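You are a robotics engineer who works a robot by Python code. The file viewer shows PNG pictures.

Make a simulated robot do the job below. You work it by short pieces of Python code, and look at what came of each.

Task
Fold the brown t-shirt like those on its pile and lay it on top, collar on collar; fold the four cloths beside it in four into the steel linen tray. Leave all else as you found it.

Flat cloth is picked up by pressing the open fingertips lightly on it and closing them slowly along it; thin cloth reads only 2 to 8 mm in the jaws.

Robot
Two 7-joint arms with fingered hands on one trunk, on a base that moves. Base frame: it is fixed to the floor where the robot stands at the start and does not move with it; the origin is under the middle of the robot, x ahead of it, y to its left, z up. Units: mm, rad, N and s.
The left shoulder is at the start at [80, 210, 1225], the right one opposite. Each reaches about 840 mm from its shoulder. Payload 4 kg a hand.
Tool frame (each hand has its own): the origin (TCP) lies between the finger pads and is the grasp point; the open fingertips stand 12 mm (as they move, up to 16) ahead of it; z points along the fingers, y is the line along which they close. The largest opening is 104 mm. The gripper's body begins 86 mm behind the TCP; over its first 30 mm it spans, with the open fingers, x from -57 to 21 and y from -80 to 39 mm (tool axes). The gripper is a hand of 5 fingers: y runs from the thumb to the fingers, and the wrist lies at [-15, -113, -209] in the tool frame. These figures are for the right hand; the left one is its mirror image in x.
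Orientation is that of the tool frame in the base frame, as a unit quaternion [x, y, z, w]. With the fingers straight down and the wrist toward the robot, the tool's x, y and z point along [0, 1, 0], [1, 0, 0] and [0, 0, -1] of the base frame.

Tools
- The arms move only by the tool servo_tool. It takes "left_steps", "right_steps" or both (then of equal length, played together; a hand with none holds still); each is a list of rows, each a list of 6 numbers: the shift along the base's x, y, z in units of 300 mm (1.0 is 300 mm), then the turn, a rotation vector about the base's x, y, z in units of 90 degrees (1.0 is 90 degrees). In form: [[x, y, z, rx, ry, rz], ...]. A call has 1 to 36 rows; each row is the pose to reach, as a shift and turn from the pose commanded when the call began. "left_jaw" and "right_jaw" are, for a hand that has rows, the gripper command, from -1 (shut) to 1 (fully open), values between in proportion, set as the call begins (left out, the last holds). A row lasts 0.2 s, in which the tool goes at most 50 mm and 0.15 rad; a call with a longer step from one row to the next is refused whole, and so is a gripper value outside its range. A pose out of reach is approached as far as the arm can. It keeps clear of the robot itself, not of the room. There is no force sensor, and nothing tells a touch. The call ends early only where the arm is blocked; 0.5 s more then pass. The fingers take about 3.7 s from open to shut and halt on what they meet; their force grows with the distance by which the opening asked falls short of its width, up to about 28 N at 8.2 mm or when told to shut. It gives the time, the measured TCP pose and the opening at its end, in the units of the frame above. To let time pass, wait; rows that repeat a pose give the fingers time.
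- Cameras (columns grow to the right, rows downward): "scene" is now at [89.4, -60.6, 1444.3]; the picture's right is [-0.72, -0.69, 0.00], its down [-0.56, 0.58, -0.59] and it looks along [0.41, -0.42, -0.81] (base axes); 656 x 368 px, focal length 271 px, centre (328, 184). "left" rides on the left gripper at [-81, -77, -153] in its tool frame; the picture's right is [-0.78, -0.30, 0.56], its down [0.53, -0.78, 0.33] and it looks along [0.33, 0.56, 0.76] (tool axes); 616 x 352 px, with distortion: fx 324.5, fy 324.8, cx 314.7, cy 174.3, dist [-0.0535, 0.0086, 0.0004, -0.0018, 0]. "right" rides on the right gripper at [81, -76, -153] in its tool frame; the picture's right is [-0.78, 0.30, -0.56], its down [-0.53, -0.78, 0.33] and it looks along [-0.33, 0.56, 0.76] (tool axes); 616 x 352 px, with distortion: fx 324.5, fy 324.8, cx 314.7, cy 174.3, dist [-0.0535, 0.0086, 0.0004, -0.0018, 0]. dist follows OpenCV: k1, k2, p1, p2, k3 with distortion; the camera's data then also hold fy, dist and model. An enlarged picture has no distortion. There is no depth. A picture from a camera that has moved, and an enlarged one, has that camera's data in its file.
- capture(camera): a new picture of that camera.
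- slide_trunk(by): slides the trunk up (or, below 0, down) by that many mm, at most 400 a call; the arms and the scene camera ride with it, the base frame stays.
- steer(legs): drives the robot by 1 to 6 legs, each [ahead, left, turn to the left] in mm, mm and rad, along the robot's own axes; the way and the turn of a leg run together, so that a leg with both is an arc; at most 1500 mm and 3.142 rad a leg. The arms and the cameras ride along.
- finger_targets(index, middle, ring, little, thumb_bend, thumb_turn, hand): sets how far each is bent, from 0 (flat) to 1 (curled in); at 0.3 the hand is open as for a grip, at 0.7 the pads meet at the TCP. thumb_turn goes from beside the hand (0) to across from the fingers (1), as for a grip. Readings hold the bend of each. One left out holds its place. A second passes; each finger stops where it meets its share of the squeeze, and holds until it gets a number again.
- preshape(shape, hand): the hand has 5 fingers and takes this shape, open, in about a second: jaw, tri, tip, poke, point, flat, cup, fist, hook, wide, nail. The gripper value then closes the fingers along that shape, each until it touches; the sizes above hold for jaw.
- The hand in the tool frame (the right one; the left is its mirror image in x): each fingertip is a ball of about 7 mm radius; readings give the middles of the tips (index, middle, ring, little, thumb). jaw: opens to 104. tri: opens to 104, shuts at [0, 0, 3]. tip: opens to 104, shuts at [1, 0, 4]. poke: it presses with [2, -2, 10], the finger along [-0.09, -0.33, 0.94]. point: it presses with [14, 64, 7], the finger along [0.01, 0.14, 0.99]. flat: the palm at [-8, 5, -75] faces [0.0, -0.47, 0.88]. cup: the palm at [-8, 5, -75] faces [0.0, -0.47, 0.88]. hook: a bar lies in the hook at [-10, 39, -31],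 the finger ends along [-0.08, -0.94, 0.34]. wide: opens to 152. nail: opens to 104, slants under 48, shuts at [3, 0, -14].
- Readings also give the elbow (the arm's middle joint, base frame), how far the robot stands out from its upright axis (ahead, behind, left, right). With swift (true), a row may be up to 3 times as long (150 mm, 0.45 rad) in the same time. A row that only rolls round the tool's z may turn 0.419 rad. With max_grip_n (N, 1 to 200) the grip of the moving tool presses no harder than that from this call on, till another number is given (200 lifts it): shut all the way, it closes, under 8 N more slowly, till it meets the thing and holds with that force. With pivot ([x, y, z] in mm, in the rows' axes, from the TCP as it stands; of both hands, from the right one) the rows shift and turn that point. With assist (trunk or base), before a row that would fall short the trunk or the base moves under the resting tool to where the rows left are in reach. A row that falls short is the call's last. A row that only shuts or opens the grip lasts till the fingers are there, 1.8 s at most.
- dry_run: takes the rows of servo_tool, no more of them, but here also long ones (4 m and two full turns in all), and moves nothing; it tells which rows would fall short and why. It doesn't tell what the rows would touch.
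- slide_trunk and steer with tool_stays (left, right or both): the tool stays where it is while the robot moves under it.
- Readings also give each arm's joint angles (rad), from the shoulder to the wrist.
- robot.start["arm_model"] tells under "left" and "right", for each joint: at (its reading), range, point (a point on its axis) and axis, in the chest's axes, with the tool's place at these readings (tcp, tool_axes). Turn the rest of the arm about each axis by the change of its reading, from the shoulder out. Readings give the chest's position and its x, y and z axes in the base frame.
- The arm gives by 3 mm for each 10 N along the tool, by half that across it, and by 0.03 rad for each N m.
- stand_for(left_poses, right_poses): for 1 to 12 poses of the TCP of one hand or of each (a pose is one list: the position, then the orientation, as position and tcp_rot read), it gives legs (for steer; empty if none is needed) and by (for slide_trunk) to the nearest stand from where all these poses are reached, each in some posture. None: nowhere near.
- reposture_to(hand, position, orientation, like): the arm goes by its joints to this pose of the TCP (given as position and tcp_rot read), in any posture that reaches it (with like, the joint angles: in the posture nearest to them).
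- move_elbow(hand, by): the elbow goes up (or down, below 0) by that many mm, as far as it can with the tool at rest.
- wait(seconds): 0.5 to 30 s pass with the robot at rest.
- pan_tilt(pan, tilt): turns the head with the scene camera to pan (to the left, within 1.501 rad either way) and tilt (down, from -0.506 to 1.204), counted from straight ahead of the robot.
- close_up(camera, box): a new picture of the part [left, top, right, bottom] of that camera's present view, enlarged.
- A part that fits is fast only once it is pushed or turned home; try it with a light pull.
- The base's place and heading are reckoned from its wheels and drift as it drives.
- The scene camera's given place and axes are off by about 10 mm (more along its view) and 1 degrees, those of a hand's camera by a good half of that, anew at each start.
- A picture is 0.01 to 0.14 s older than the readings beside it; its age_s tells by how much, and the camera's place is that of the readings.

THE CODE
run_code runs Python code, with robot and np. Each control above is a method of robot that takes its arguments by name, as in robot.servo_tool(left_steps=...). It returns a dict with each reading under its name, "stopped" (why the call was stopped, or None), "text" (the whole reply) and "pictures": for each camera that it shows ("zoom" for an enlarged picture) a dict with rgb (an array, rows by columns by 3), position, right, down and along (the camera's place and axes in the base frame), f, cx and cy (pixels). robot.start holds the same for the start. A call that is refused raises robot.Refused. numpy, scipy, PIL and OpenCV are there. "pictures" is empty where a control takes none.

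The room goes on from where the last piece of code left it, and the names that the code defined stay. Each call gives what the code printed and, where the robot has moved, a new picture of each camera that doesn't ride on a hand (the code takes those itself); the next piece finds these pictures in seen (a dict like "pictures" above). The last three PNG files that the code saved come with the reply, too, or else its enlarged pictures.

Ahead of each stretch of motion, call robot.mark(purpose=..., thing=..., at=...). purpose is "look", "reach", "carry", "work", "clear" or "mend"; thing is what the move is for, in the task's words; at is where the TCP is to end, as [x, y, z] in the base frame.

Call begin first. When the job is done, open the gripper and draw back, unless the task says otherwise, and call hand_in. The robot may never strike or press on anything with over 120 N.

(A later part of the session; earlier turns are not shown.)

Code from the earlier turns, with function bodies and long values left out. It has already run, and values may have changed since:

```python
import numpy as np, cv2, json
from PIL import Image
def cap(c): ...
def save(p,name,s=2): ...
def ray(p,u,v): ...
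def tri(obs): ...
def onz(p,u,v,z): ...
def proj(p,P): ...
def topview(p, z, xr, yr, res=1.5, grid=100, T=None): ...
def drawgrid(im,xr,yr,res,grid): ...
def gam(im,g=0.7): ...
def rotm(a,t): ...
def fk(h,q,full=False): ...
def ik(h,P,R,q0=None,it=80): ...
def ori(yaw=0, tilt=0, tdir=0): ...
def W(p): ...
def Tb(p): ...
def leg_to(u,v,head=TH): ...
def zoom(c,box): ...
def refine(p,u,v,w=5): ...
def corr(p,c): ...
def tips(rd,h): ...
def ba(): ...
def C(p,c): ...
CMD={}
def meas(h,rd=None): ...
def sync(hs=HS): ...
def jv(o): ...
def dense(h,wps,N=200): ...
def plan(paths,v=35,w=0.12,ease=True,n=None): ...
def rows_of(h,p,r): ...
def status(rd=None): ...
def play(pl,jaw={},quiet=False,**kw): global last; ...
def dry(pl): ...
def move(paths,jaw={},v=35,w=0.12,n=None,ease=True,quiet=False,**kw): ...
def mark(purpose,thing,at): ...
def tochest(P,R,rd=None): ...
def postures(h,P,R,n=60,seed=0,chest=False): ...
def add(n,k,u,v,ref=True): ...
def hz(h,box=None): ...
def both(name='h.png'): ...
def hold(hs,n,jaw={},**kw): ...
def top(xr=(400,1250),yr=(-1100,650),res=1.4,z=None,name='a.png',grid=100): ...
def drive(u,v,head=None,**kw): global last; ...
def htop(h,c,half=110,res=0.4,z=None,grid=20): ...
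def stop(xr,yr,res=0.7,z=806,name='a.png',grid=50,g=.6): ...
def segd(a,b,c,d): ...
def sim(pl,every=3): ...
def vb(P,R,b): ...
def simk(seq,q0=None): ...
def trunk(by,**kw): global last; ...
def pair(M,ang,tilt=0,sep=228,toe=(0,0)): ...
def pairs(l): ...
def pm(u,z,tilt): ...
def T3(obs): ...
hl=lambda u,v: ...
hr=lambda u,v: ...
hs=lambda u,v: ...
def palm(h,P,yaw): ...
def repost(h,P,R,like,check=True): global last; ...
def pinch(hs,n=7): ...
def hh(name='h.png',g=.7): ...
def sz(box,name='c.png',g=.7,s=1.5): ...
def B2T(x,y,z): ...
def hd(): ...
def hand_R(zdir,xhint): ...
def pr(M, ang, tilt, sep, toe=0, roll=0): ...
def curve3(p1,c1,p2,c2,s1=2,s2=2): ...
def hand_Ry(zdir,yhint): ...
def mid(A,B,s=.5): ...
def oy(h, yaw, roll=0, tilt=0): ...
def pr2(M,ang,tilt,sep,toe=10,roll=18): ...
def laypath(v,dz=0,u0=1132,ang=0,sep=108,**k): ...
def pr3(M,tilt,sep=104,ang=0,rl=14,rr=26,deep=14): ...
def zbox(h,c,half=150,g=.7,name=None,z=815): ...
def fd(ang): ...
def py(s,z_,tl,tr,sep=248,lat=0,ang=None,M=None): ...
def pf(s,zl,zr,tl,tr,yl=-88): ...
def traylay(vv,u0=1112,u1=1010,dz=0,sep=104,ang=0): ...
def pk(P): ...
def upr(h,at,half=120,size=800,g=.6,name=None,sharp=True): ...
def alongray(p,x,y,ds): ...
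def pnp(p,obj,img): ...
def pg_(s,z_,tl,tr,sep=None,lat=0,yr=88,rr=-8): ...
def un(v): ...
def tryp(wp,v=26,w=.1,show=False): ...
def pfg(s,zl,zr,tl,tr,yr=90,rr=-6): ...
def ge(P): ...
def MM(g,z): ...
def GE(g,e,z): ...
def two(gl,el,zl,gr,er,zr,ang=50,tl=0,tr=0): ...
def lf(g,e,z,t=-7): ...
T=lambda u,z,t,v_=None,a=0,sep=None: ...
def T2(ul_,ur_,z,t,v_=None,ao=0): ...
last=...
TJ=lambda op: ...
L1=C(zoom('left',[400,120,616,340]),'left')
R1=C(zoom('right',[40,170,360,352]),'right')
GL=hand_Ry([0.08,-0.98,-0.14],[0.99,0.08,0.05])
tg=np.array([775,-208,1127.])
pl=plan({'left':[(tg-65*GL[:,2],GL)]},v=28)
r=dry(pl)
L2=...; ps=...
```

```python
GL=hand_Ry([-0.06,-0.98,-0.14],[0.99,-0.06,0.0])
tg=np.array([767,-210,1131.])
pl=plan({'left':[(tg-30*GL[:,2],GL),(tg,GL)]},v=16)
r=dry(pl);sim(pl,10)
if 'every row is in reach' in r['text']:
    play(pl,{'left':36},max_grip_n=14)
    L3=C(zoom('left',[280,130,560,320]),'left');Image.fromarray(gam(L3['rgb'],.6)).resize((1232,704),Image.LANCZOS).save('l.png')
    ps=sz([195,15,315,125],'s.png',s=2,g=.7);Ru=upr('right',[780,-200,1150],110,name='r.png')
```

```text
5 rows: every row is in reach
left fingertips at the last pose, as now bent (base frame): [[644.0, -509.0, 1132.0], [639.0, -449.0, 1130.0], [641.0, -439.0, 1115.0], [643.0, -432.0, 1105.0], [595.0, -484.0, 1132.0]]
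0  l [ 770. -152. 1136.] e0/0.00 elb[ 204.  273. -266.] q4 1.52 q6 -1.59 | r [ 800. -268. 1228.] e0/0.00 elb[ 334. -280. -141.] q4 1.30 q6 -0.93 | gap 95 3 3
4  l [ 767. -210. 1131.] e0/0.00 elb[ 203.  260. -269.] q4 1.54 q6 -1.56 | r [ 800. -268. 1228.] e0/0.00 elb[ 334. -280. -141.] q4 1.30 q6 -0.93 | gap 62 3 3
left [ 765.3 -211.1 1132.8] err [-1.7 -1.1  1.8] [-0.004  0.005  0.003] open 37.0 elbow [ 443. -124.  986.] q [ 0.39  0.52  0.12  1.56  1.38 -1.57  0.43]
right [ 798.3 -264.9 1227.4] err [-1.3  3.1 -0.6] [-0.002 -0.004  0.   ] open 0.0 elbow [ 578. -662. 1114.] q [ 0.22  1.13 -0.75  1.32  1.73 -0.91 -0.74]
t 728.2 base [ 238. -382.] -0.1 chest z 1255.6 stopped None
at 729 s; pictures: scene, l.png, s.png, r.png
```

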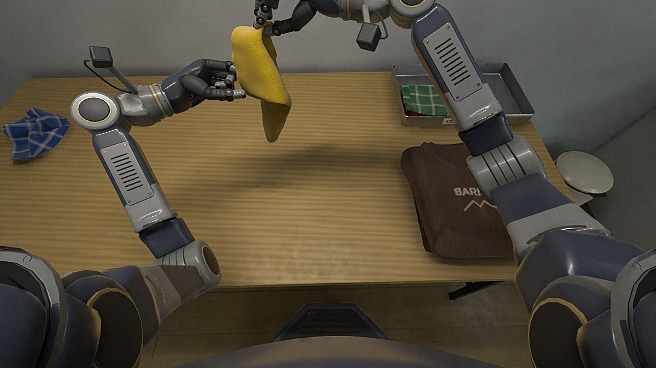

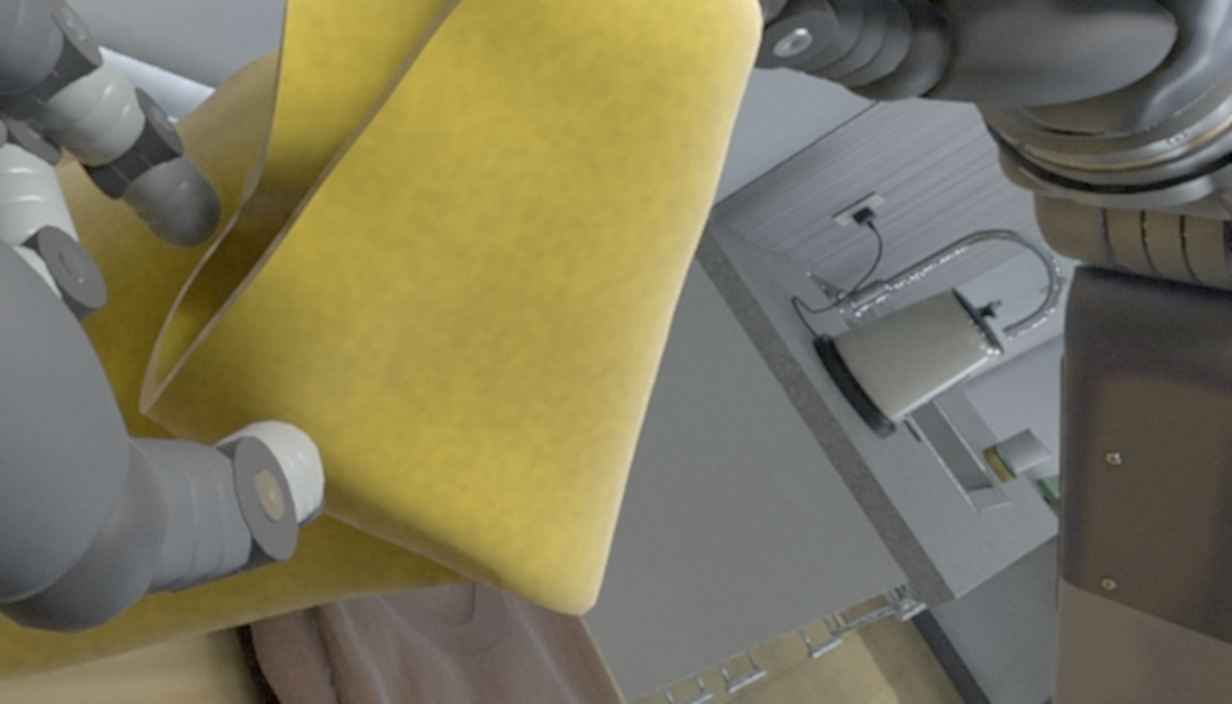

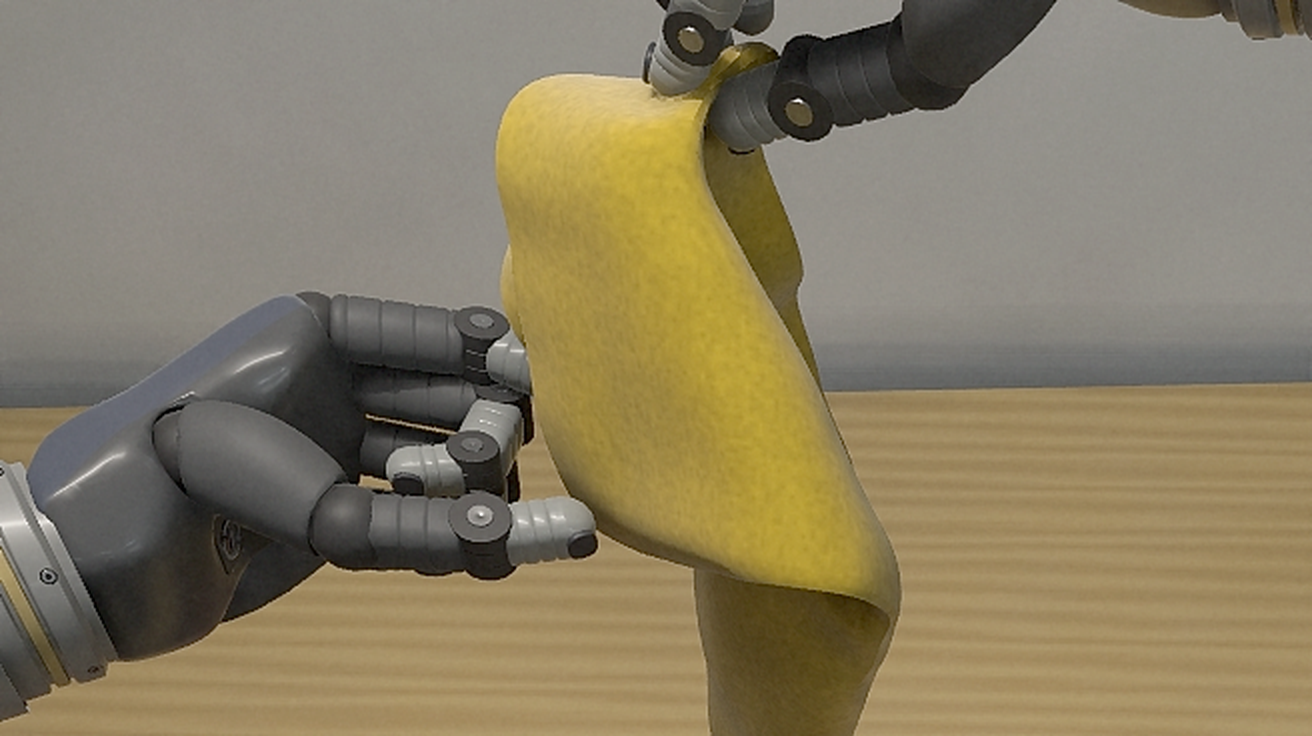

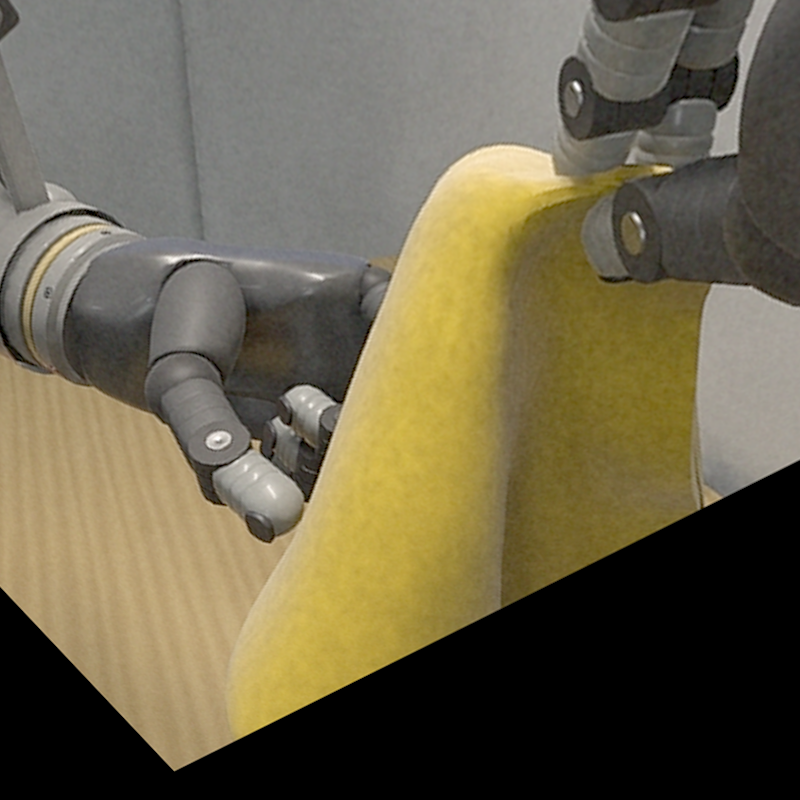

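```python
L3=C(zoom('left',[280,130,560,320]),'left');Image.fromarray(gam(L3['rgb'],.6)).resize((1232,704),Image.LANCZOS).save('l.png')
ps=sz([215,55,275,110],'s.png',s=2,g=.7)
Pm,Rm=meas('left');print((2*proj(L3,W(Pm+Rm@[0,0,4]))).round(),(2*proj(ps,W(Pm+Rm@[0,0,4]))).round())
```

```text
[217. 336.] [661. 392.]
at 730 s; pictures: l.png, s.png
```

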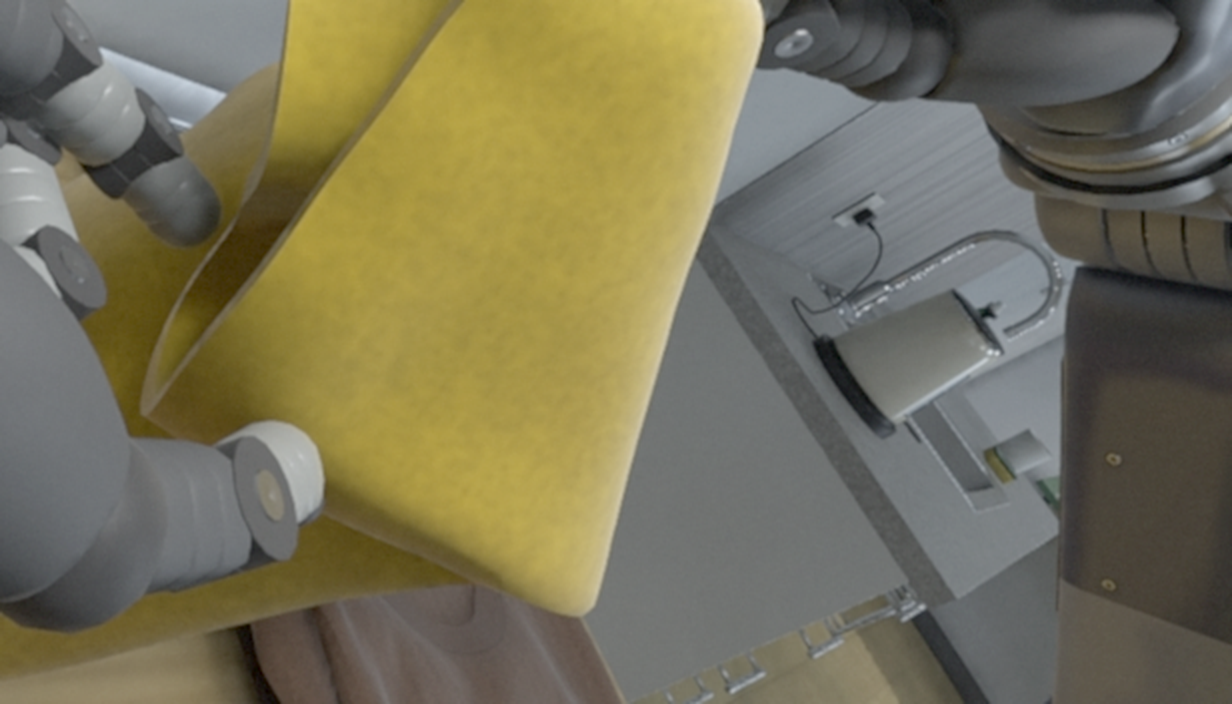

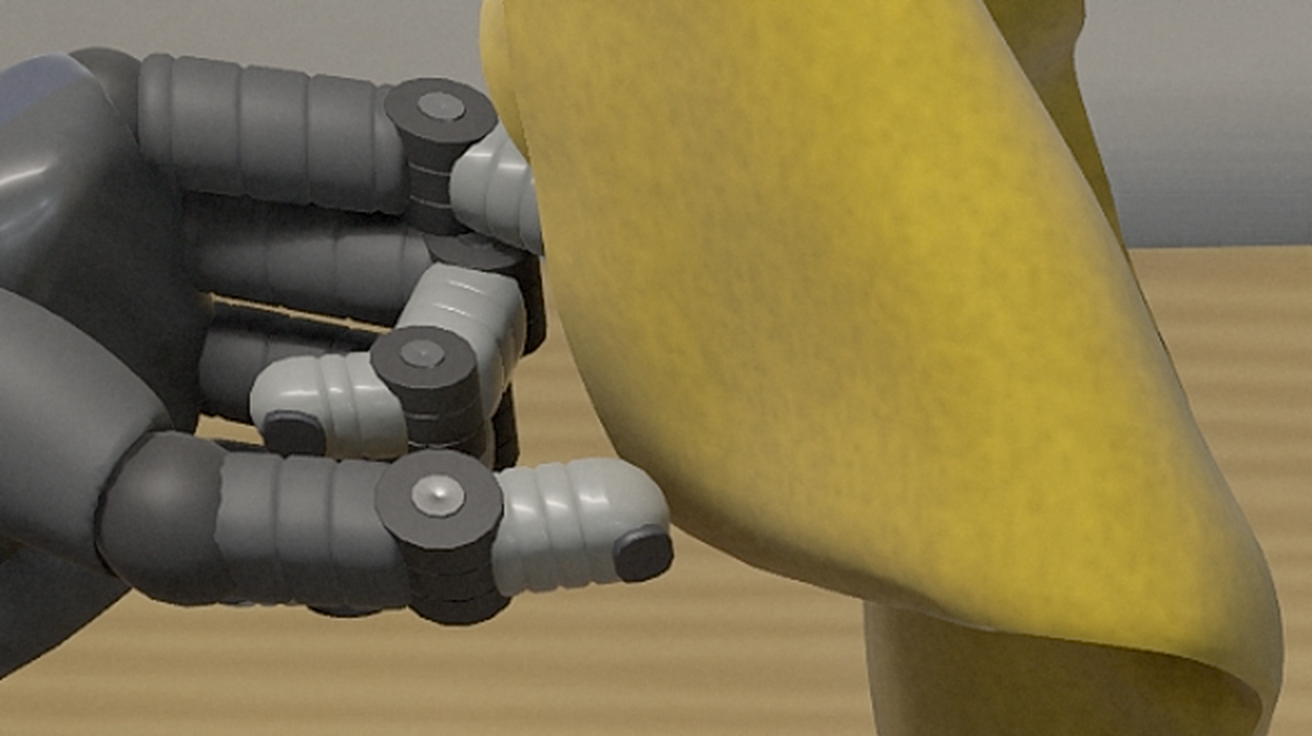

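```python
move({'left':[tg+[-2,-5,0]]},{'left':0},n=9,ease=False,max_grip_n=14)
print(last['left_fingertips'])
L3=C(zoom('left',[280,130,560,320]),'left');Image.fromarray(gam(L3['rgb'],.6)).resize((1232,704),Image.LANCZOS).save('l.png')
ps=sz([195,15,315,125],'s.png',s=2,g=.7)
print(np.linalg.norm(meas('left')[0]-meas('right')[0]))
```

```text
left [ 763.6 -216.5 1132.9] err [-1.4 -1.5  1.9] [-0.004  0.005  0.003] open 0.0 elbow [ 441. -127.  984.] q [ 0.38  0.51  0.11  1.58  1.37 -1.56  0.44]
right [ 798.4 -265.  1227.5] err [-1.1  3.  -0.5] [-0.001 -0.005 -0.003] open 0.0 elbow [ 578. -662. 1114.] q [ 0.22  1.13 -0.75  1.32  1.73 -0.91 -0.74]
t 732.3 base [ 238. -382.] -0.1 chest z 1255.6 stopped None
[[-2.1, 5.3, 5.3], [8.6, -4.8, -53.4], [25.0, -8.1, -60.8], [35.8, -8.2, -67.1], [-0.4, -11.1, 3.9]]
111.83921494717305
at 733 s; pictures: scene, l.png, s.png
```

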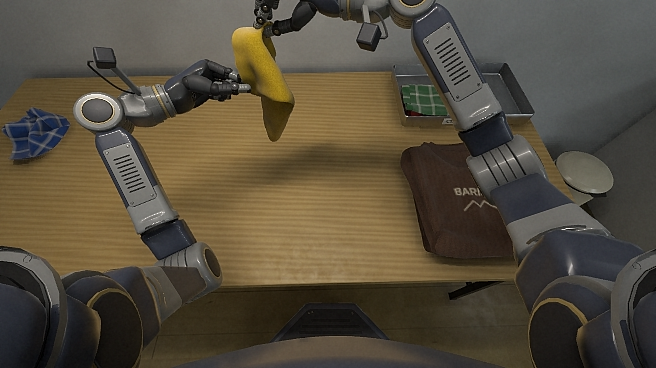

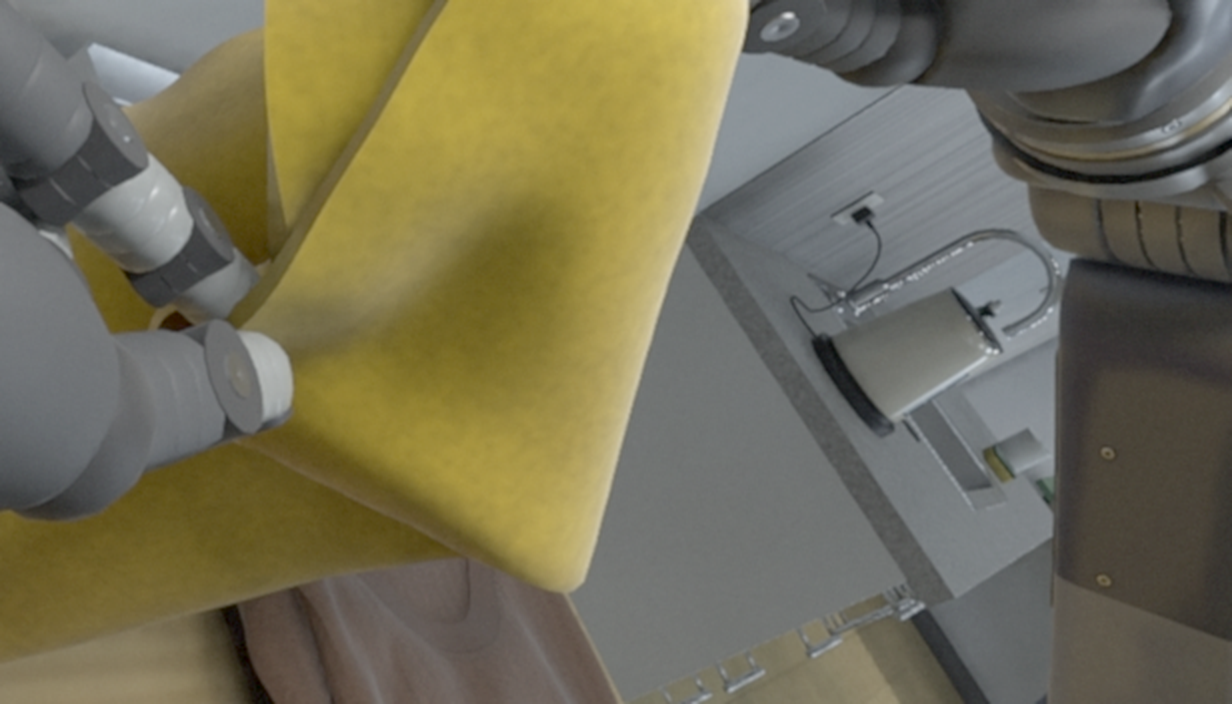

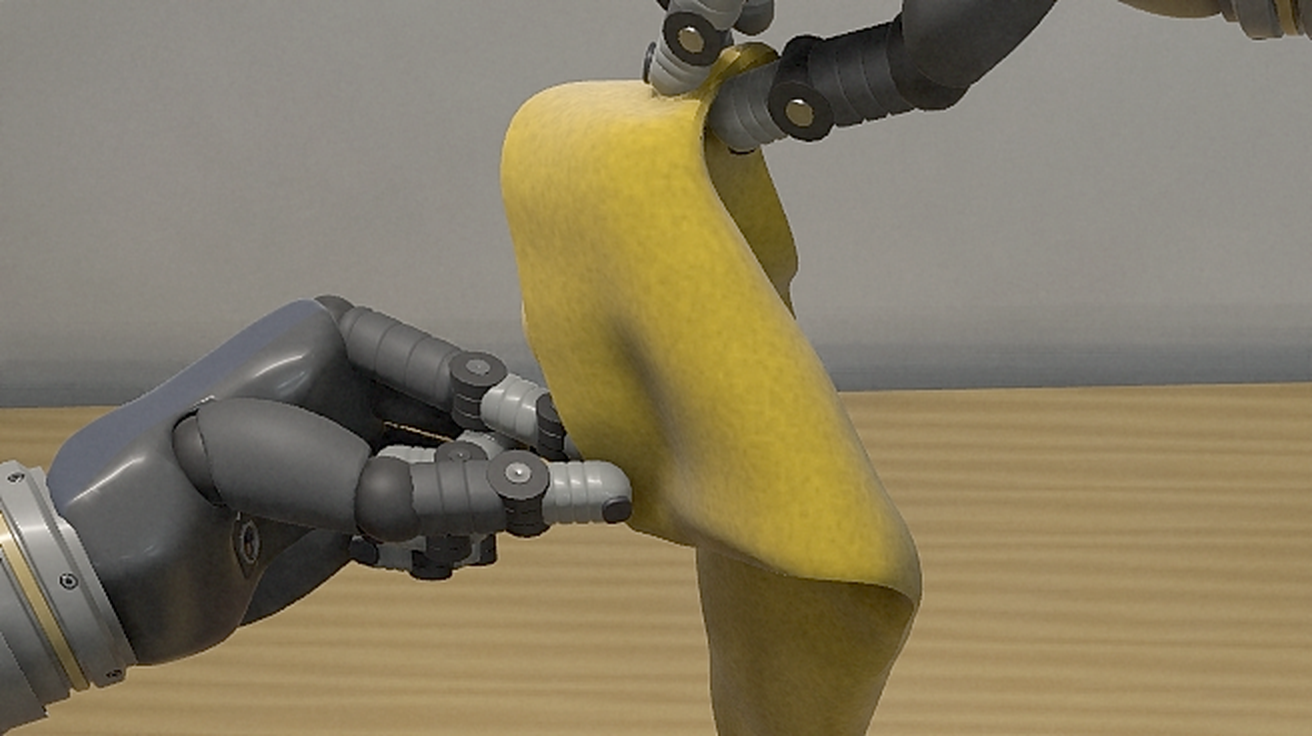

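```python
status()
def ps_(u,z_,phi,t,v_=-420,w=107,da=32,rl=13,rr=22):
    Rp=np.array([u,v_,z_],float);Lp=Rp+[da*np.sin(np.radians(phi)),w,da*np.cos(np.radians(phi))]
    Ry=rotm([0,1,0],-np.radians(t))
    return {'left':(Lp,Ry@oy('left',-10,rl)),'right':(Rp,Ry@oy('right',10,rr))}
E=ps_(690,1090,0,25)
L0,R0=CMD['left'],CMD['right']
wp=[]
for s,rel in ((.33,(-24,92,-56)),(.66,(-10,109,-12))):
    Rp=R0[0]+(E['right'][0]-R0[0])*s
    wp.append({'right':(Rp,mid(R0[1],E['right'][1],s)),'left':(Rp+np.array(rel),mid(L0[1],E['left'][1],s))})
pl,ok=tryp(wp+[E],v=24,w=.1,show=True);print(np.linalg.norm(pl['left'][0]-pl['right'][0],axis=1).round(0))
```

```text
left [ 763.6 -216.5 1132.9] err [-1.4 -1.5  1.9] [-0.004  0.005  0.003] open 0.0 elbow [ 441. -127.  984.] q [ 0.38  0.51  0.11  1.58  1.37 -1.56  0.44]
right [ 798.4 -265.  1227.5] err [-1.1  3.  -0.5] [-0.001 -0.005 -0.003] open 0.0 elbow [ 578. -662. 1114.] q [ 0.22  1.13 -0.75  1.32  1.73 -0.91 -0.74]
t 732.3 base [ 238. -382.] -0.1 chest z 1255.6 stopped None
16 every row is in reach
0  l [ 763. -215. 1130.] e0/0.00 elb[ 200.  258. -271.] q4 1.58 q6 -1.56 | r [ 797. -272. 1224.] e0/0.00 elb[ 330. -286. -145.] q4 1.35 q6 -0.90 | gap 59 3 3
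3  l [ 747. -221. 1128.] e0/0.00 elb[ 196.  260. -272.] q4 1.75 q6 -1.59 | r [ 775. -302. 1197.] e0/0.00 elb[ 299. -323. -168.] q4 1.63 q6 -0.81 | gap 54 3 3
6  l [ 733. -233. 1126.] e0/0.00 elb[ 192.  259. -274.] q4 1.93 q6 -1.60 | r [ 752. -333. 1169.] e0/0.00 elb[ 265. -341. -194.] q4 1.87 q6 -0.86 | gap 55 3 3
9  l [ 719. -257. 1125.] e0/0.00 elb[ 191.  254. -276.] q4 2.12 q6 -1.60 | r [ 730. -365. 1140.] e0/0.00 elb[ 231. -339. -223.] q4 2.06 q6 -1.02 | gap 54 3 3
12  l [ 703. -286. 1124.] e0/0.00 elb[ 193.  245. -276.] q4 2.27 q6 -1.63 | r [ 707. -397. 1111.] e0/0.00 elb[ 199. -327. -248.] q4 2.21 q6 -1.21 | gap 55 3 3
15  l [ 690. -313. 1122.] e0/0.00 elb[ 201.  234. -274.] q4 2.33 q6 -1.67 | r [ 690. -420. 1090.] e0/0.00 elb[ 176. -315. -263.] q4 2.29 q6 -1.35 | gap 29 4 4
[115. 113. 111. 110. 110. 111. 111. 110. 110. 110. 111. 111. 111. 111. 112. 112.]
at 733 s; pictures: scene
```

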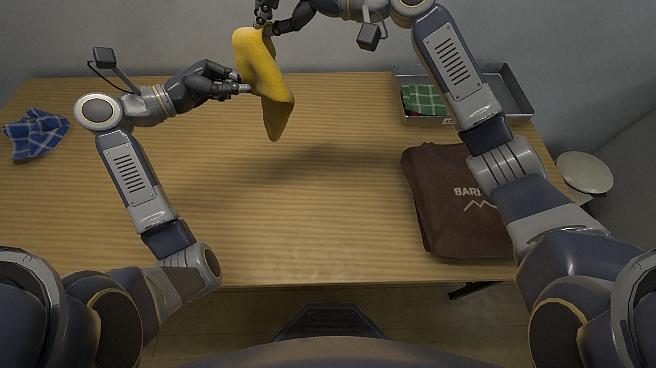

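```python
mark('work','yellow cloth',E['right'][0]);play(pl)
ps=sz([260,60,400,230],'s.png',s=2,g=.7);hh();print(last['left_fingertips'],last['right_fingertips'])
```

```text
left [ 688.4 -314.9 1123.5] err [-1.6 -1.9  1.5] [-0.004 -0.002  0.001] open 0.0 elbow [ 443. -150.  982.] q [ 0.11  0.48 -0.46  2.34  0.11 -1.67  0.34]
right [ 688.  -416.8 1089.2] err [-2.   3.2 -0.8] [-0.005  0.001  0.002] open 0.0 elbow [ 423. -696.  992.] q [ 0.68  0.52 -1.14  2.29  0.25 -1.36  0.66]
t 737.1 base [ 238. -382.] -0.1 chest z 1255.3 stopped None
[[-2.1, 5.3, 5.3], [9.3, -2.6, -58.2], [24.3, -5.1, -65.4], [37.3, -5.6, -70.6], [0.5, -9.1, 4.0]] [[7.5, 3.8, 5.2], [-9.7, 2.7, 6.4], [-28.0, -1.6, 0.2], [-42.4, 2.1, -11.0], [0.0, -12.7, 3.7]]
at 738 s; pictures: scene, s.png, h.png
```

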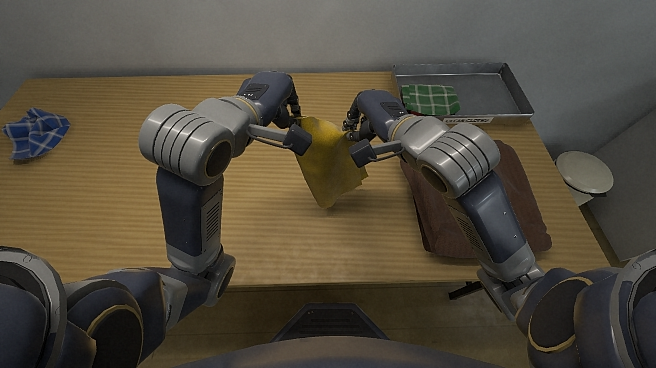

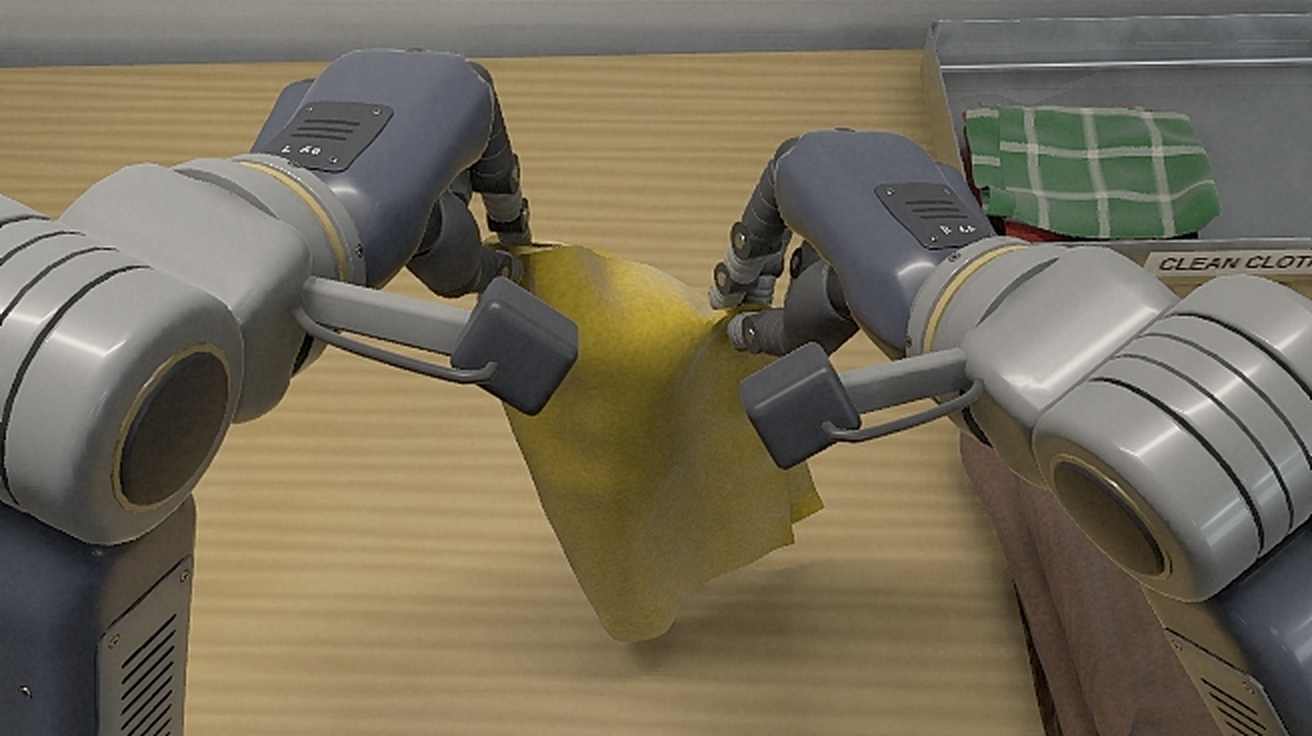

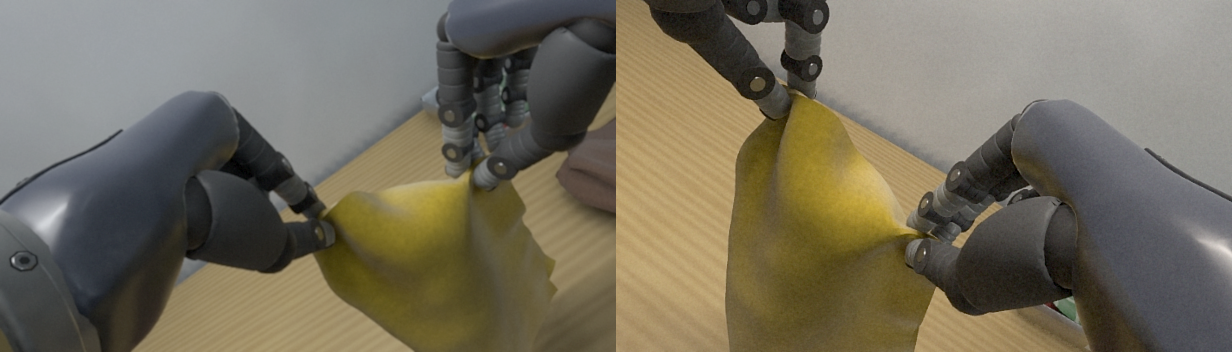

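```python
for a,h in [((625,640),'left'),((793,543),'right'),((823,508),'right')]:
    o,d=ray(ps,a[0]/2,a[1]/2);print(a,[(Tb(o+d*t).round(0).tolist(),np.linalg.norm(Tb(o+d*t)-meas(h)[0]).round()) for t in (660,690,720,750)])
Lu=upr('left',[690,-380,980],170,name='l.png');Ru=upr('right',[690,-360,980],170,name='r.png')
```

```text
(625, 640) [([620.0, -362.0, 887.0], np.float64(250.0)), ([633.0, -361.0, 860.0], np.float64(273.0)), ([646.0, -360.0, 833.0], np.float64(297.0)), ([659.0, -359.0, 806.0], np.float64(322.0))]
(793, 543) [([667.0, -455.0, 916.0], np.float64(178.0)), ([682.0, -459.0, 891.0], np.float64(203.0)), ([697.0, -462.0, 865.0], np.float64(229.0)), ([712.0, -466.0, 839.0], np.float64(256.0))]
(823, 508) [([682.0, -472.0, 928.0], np.float64(170.0)), ([698.0, -476.0, 903.0], np.float64(195.0)), ([714.0, -480.0, 878.0], np.float64(222.0)), ([730.0, -484.0, 853.0], np.float64(249.0))]
at 738 s; pictures: l.png, r.png
```

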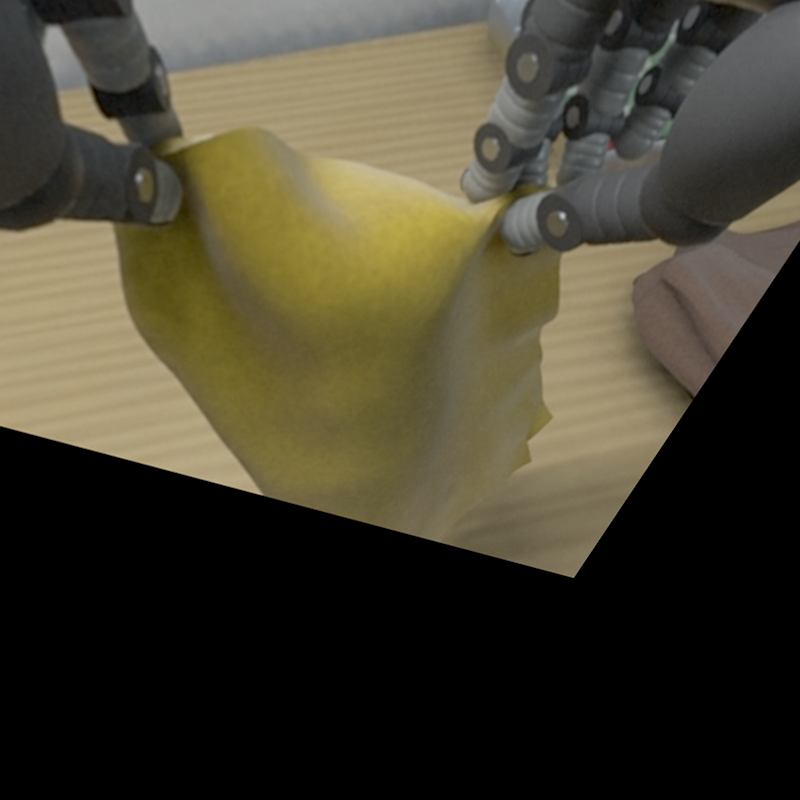

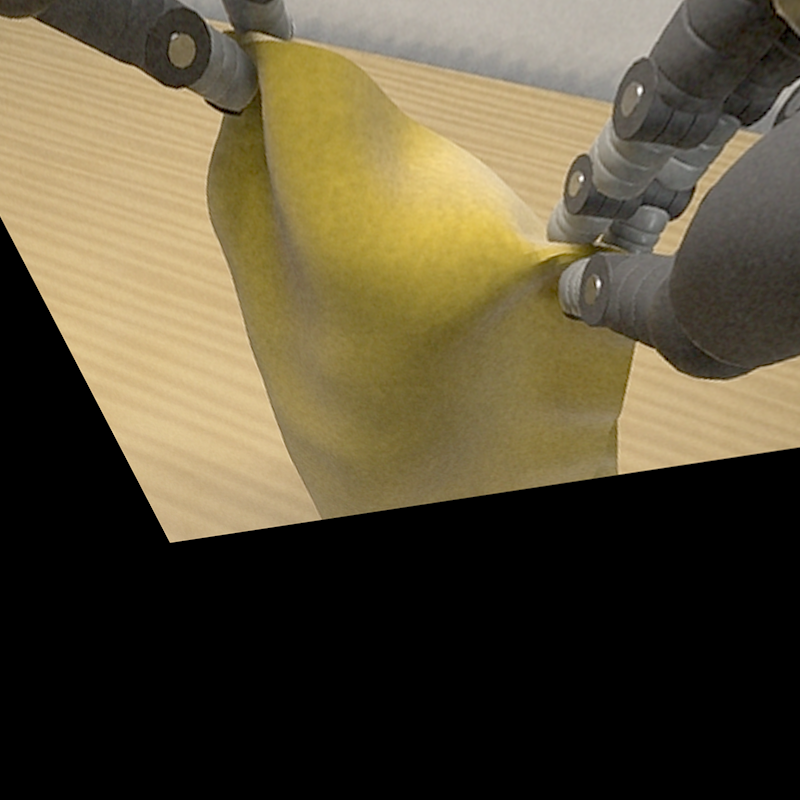

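```python
P_=lambda u,z_,phi,t,da=24:ps_(u,z_,phi,t,v_=-400,w=110,da=da)
wp=[P_(662,1052,0,24),P_(672,1031,2,24),P_(725,1018,15,22),P_(780,972,35,20),P_(835,912,50,18),P_(878,868,65,16)]
pl,ok=tryp(wp,v=22,w=.1,show=True)
if ok:
    mark('work','yellow cloth',[900,-400,820]);play(pl)
    p=stop((560,1000),(-560,-160),0.6,z=806);ps=sz([280,100,400,230],'s.png',s=2,g=.7);hh()
```

```text
20 every row is in reach
0  l [ 682. -308. 1116.] e0/0.00 elb[ 187.  234. -279.] q4 2.36 q6 -1.66 | r [ 682. -415. 1086.] e0/0.00 elb[ 170. -309. -268.] q4 2.30 q6 -1.35 | gap 29 4 4
3  l [ 663. -290. 1069.] e0/0.00 elb[  98.  225. -300.] q4 2.41 q6 -1.45 | r [ 663. -400. 1045.] e0/0.00 elb[ 101. -268. -293.] q4 2.30 q6 -1.24 | gap 29 4 4
6  l [ 716. -290. 1045.] e0/0.00 elb[ 123.  231. -297.] q4 2.20 q6 -1.35 | r [ 712. -400. 1022.] e0/0.00 elb[ 138. -294. -281.] q4 2.11 q6 -1.13 | gap 29 4 4
9  l [ 769. -290. 1015.] e0/0.00 elb[ 149.  237. -291.] q4 1.97 q6 -1.23 | r [ 758. -400.  994.] e0/0.00 elb[ 168. -307. -269.] q4 1.91 q6 -1.01 | gap 29 4 4
12  l [ 814. -290.  972.] e0/0.00 elb[ 164.  240. -287.] q4 1.74 q6 -1.08 | r [ 798. -400.  953.] e0/0.00 elb[ 186. -310. -261.] q4 1.69 q6 -0.87 | gap 29 4 4
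15  l [ 855. -290.  926.] e0/0.00 elb[ 184.  242. -280.] q4 1.49 q6 -0.92 | r [ 836. -400.  911.] e0/0.00 elb[ 209. -309. -251.] q4 1.46 q6 -0.71 | gap 30 4 4
18  l [ 894. -290.  884.] e0/0.00 elb[ 213.  243. -267.] q4 1.22 q6 -0.78 | r [ 873. -400.  873.] e0/0.00 elb[ 239. -304. -235.] q4 1.20 q6 -0.57 | gap 30 4 4
19  l [ 900. -290.  878.] e0/0.00 elb[ 218.  243. -264.] q4 1.17 q6 -0.76 | r [ 878. -400.  868.] e0/0.00 elb[ 244. -302. -232.] q4 1.16 q6 -0.55 | gap 30 4 4
left [ 897.9 -291.9  879.4] err [-1.8 -1.9  1.3] [-0.004 -0.005  0.003] open 0.0 elbow [ 456. -139.  989.] q [ 0.18  0.54 -0.44  1.2   0.37 -0.76  0.04]
right [ 876.9 -397.1  867.5] err [-1.1  2.9 -0.5] [-0.008 -0.006 -0.001] open 0.0 elbow [ 486. -684. 1020.] q [ 0.41  0.7  -1.14  1.18  0.47 -0.56  0.56]
t 742.3 base [ 238. -382.] -0.1 chest z 1255.4 stopped None
at 742 s; pictures: scene, a.png, s.png, h.png
```

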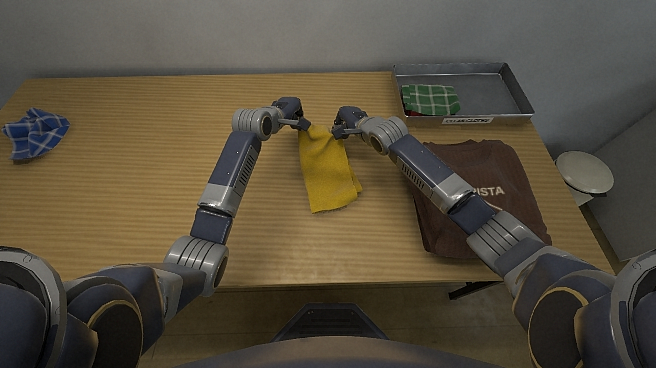

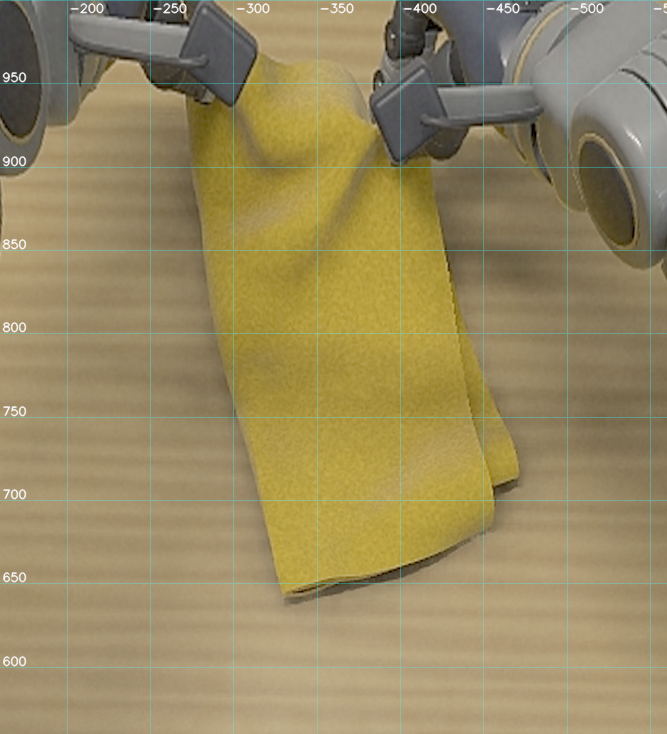

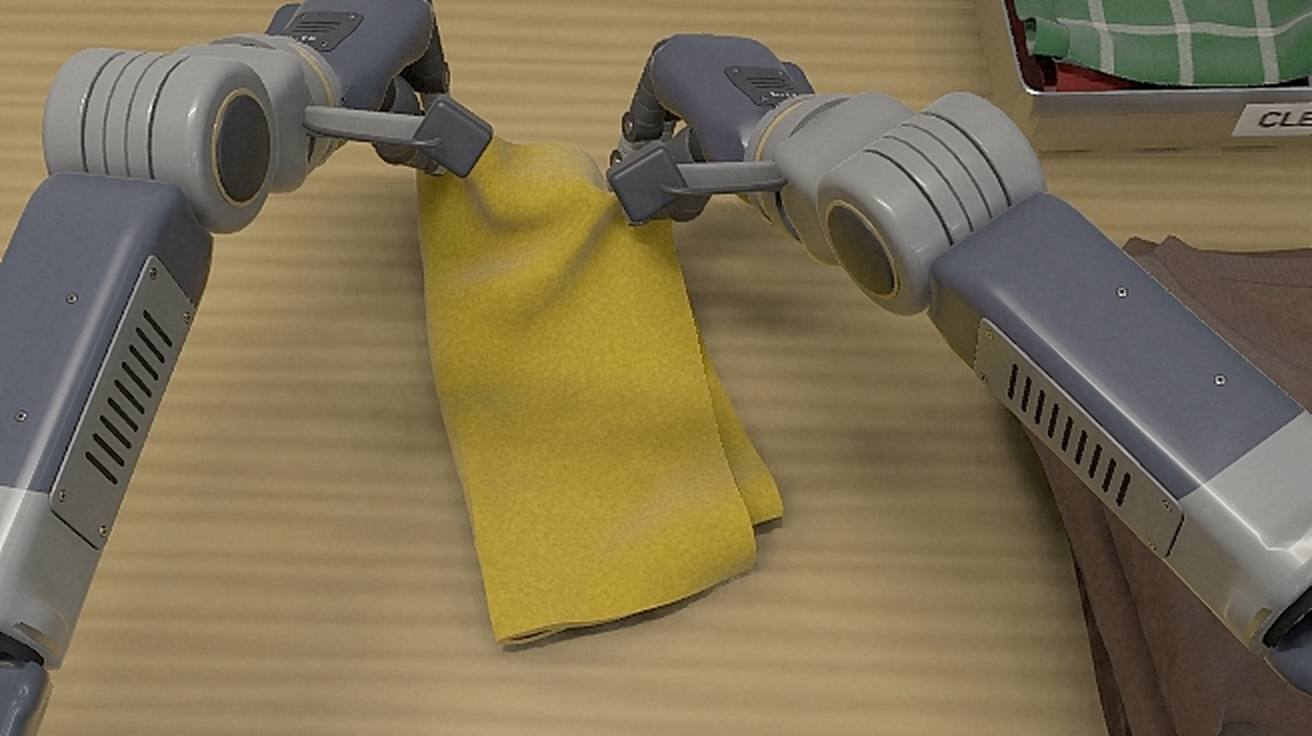

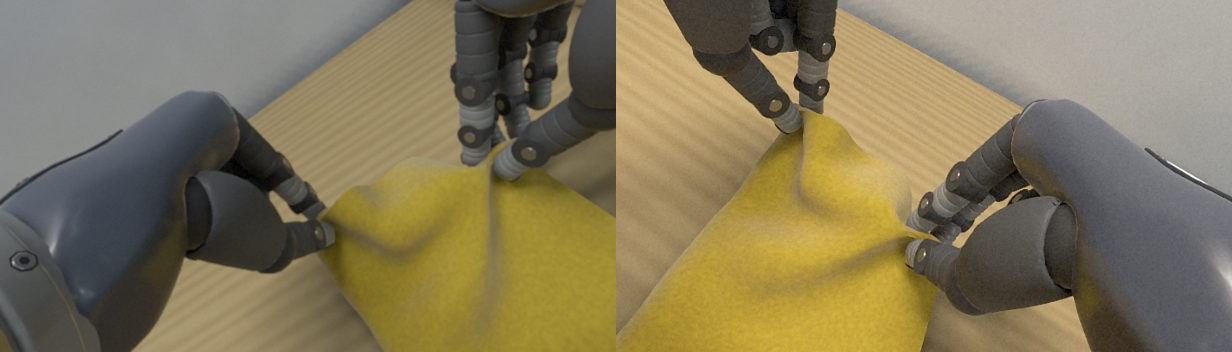

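```python
ps=sz([320,170,380,220],'s.png',s=2,g=.8)
for a in [(420,620),(1000,430),(1060,280)]: pass
Lu=upr('left',[900,-350,860],110,name='l.png');Ru=upr('right',[900,-350,860],110,name='r.png')
```

```text
at 742 s; pictures: s.png, l.png, r.png
```

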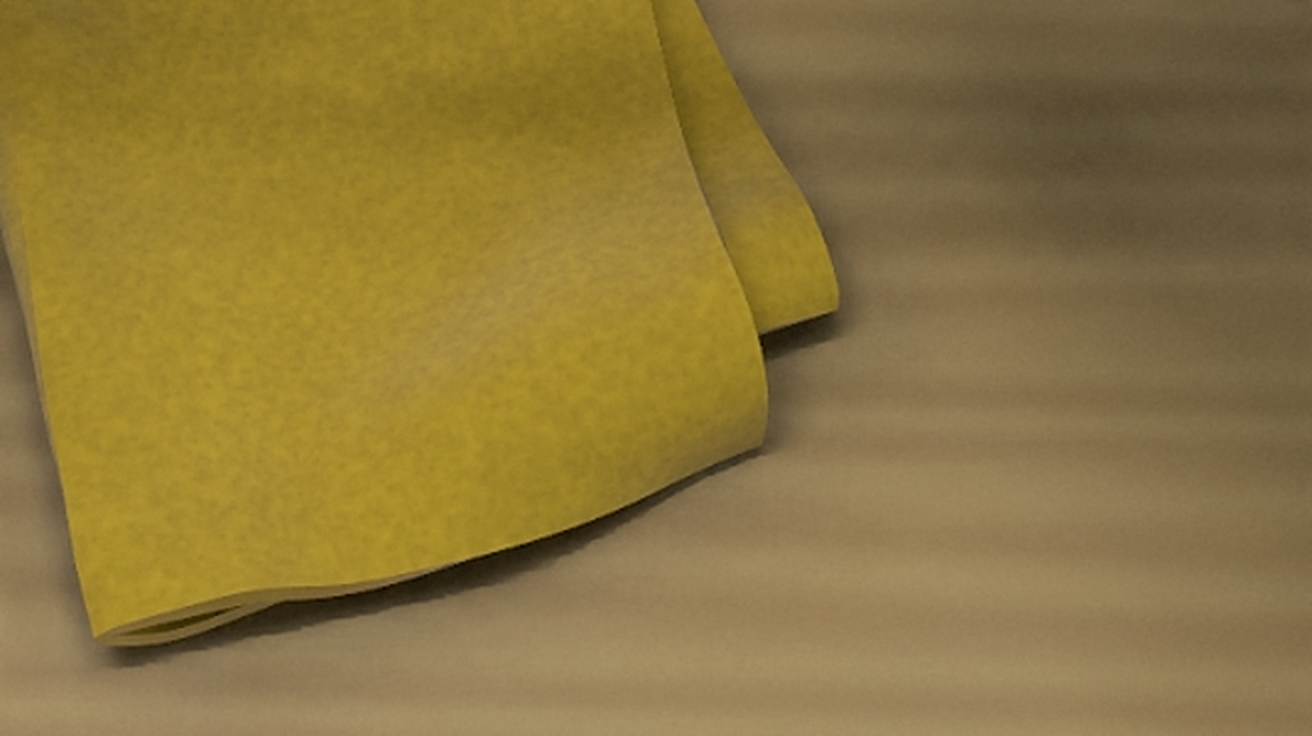

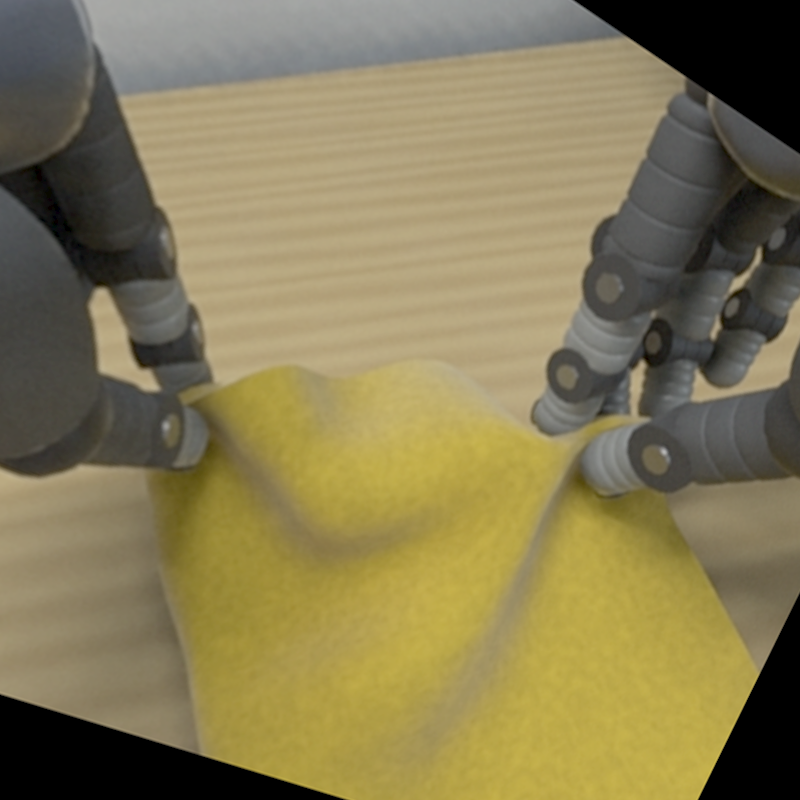

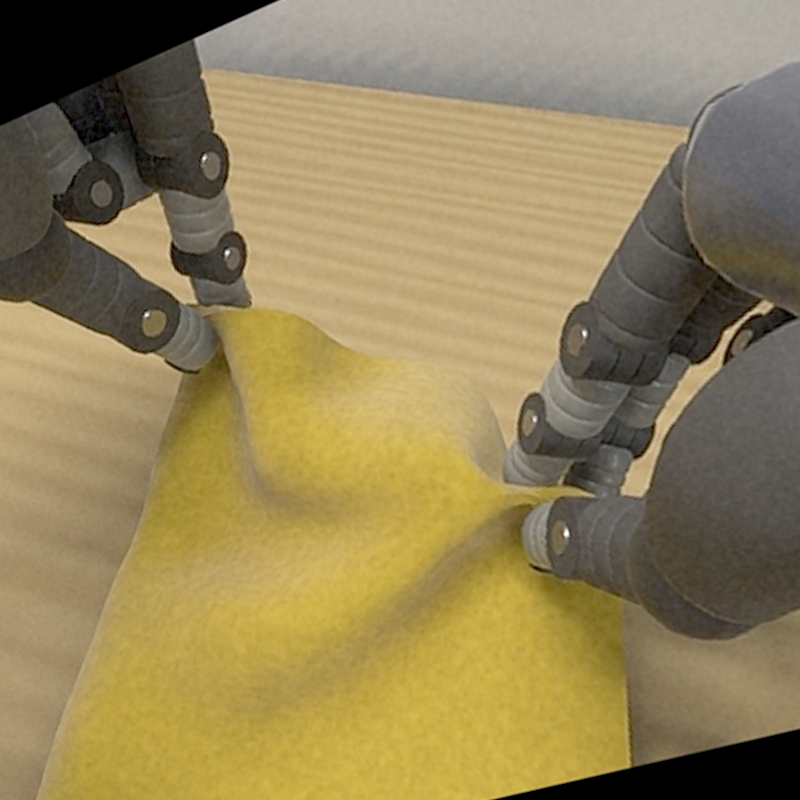

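```python
def P2(u,z_,zl,tr,tl,du=30,v_=-392):
    return {'left':(np.array([u+du,v_+114,zl]),rotm([0,1,0],-np.radians(tl))@oy('left',-10,13)),'right':(np.array([u,v_,z_],float),rotm([0,1,0],-np.radians(tr))@oy('right',10,20))}
wp=[P2(925,868,872,24,16,22),P2(958,862,862,32,15,22),P2(955,845,842,35,14,26),P2(950,829,824,34,12,30)]
pl,ok=tryp(wp,v=16,w=.1,show=True)
if ok:
    play(pl)
    p=stop((640,1080),(-560,-160),0.6,z=806);Lu=upr('left',[970,-350,820],110,name='l.png');Ru=upr('right',[970,-350,820],110,name='r.png')
```

```text
9 every row is in reach
0  l [ 906. -287.  878.] e0/0.00 elb[ 222.  246. -261.] q4 1.15 q6 -0.75 | r [ 884. -398.  868.] e0/0.00 elb[ 246. -300. -231.] q4 1.14 q6 -0.52 | gap 31 4 4
3  l [ 951. -278.  871.] e0/0.00 elb[ 262.  246. -236.] q4 0.89 q6 -0.65 | r [ 929. -392.  868.] e0/0.00 elb[ 265. -278. -225.] q4 0.96 q6 -0.34 | gap 38 4 4
6  l [ 981. -278.  844.] e0/0.00 elb[ 296.  234. -205.] q4 0.55 q6 -0.52 | r [ 955. -392.  847.] e0/0.00 elb[ 257. -241. -239.] q4 0.72 q6 -0.03 | gap 61 4 4
8  l [ 980. -278.  824.] e0/0.00 elb[ 304.  228. -197.] q4 0.43 q6 -0.49 | r [ 950. -392.  829.] e0/0.00 elb[ 254. -236. -242.] q4 0.68 q6 0.00 | gap 62 3 3
left [ 978.6 -279.8  825.2] err [-1.4 -1.8  1.2] [-0.009 -0.    -0.003] open 0.0 elbow [ 542. -153. 1054.] q [ 0.05  0.9  -0.4   0.47  0.73 -0.51 -0.28]
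right [ 948.4 -388.6  827.8] err [-1.6  3.4 -1.2] [-0.006  0.     0.004] open 0.0 elbow [ 495. -616. 1011.] q [ 0.07  0.67 -0.74  0.7   0.06 -0.01  0.59]
t 744.6 base [ 238. -382.] -0.1 chest z 1255.4 stopped None
at 745 s; pictures: scene, a.png, l.png, r.png
```

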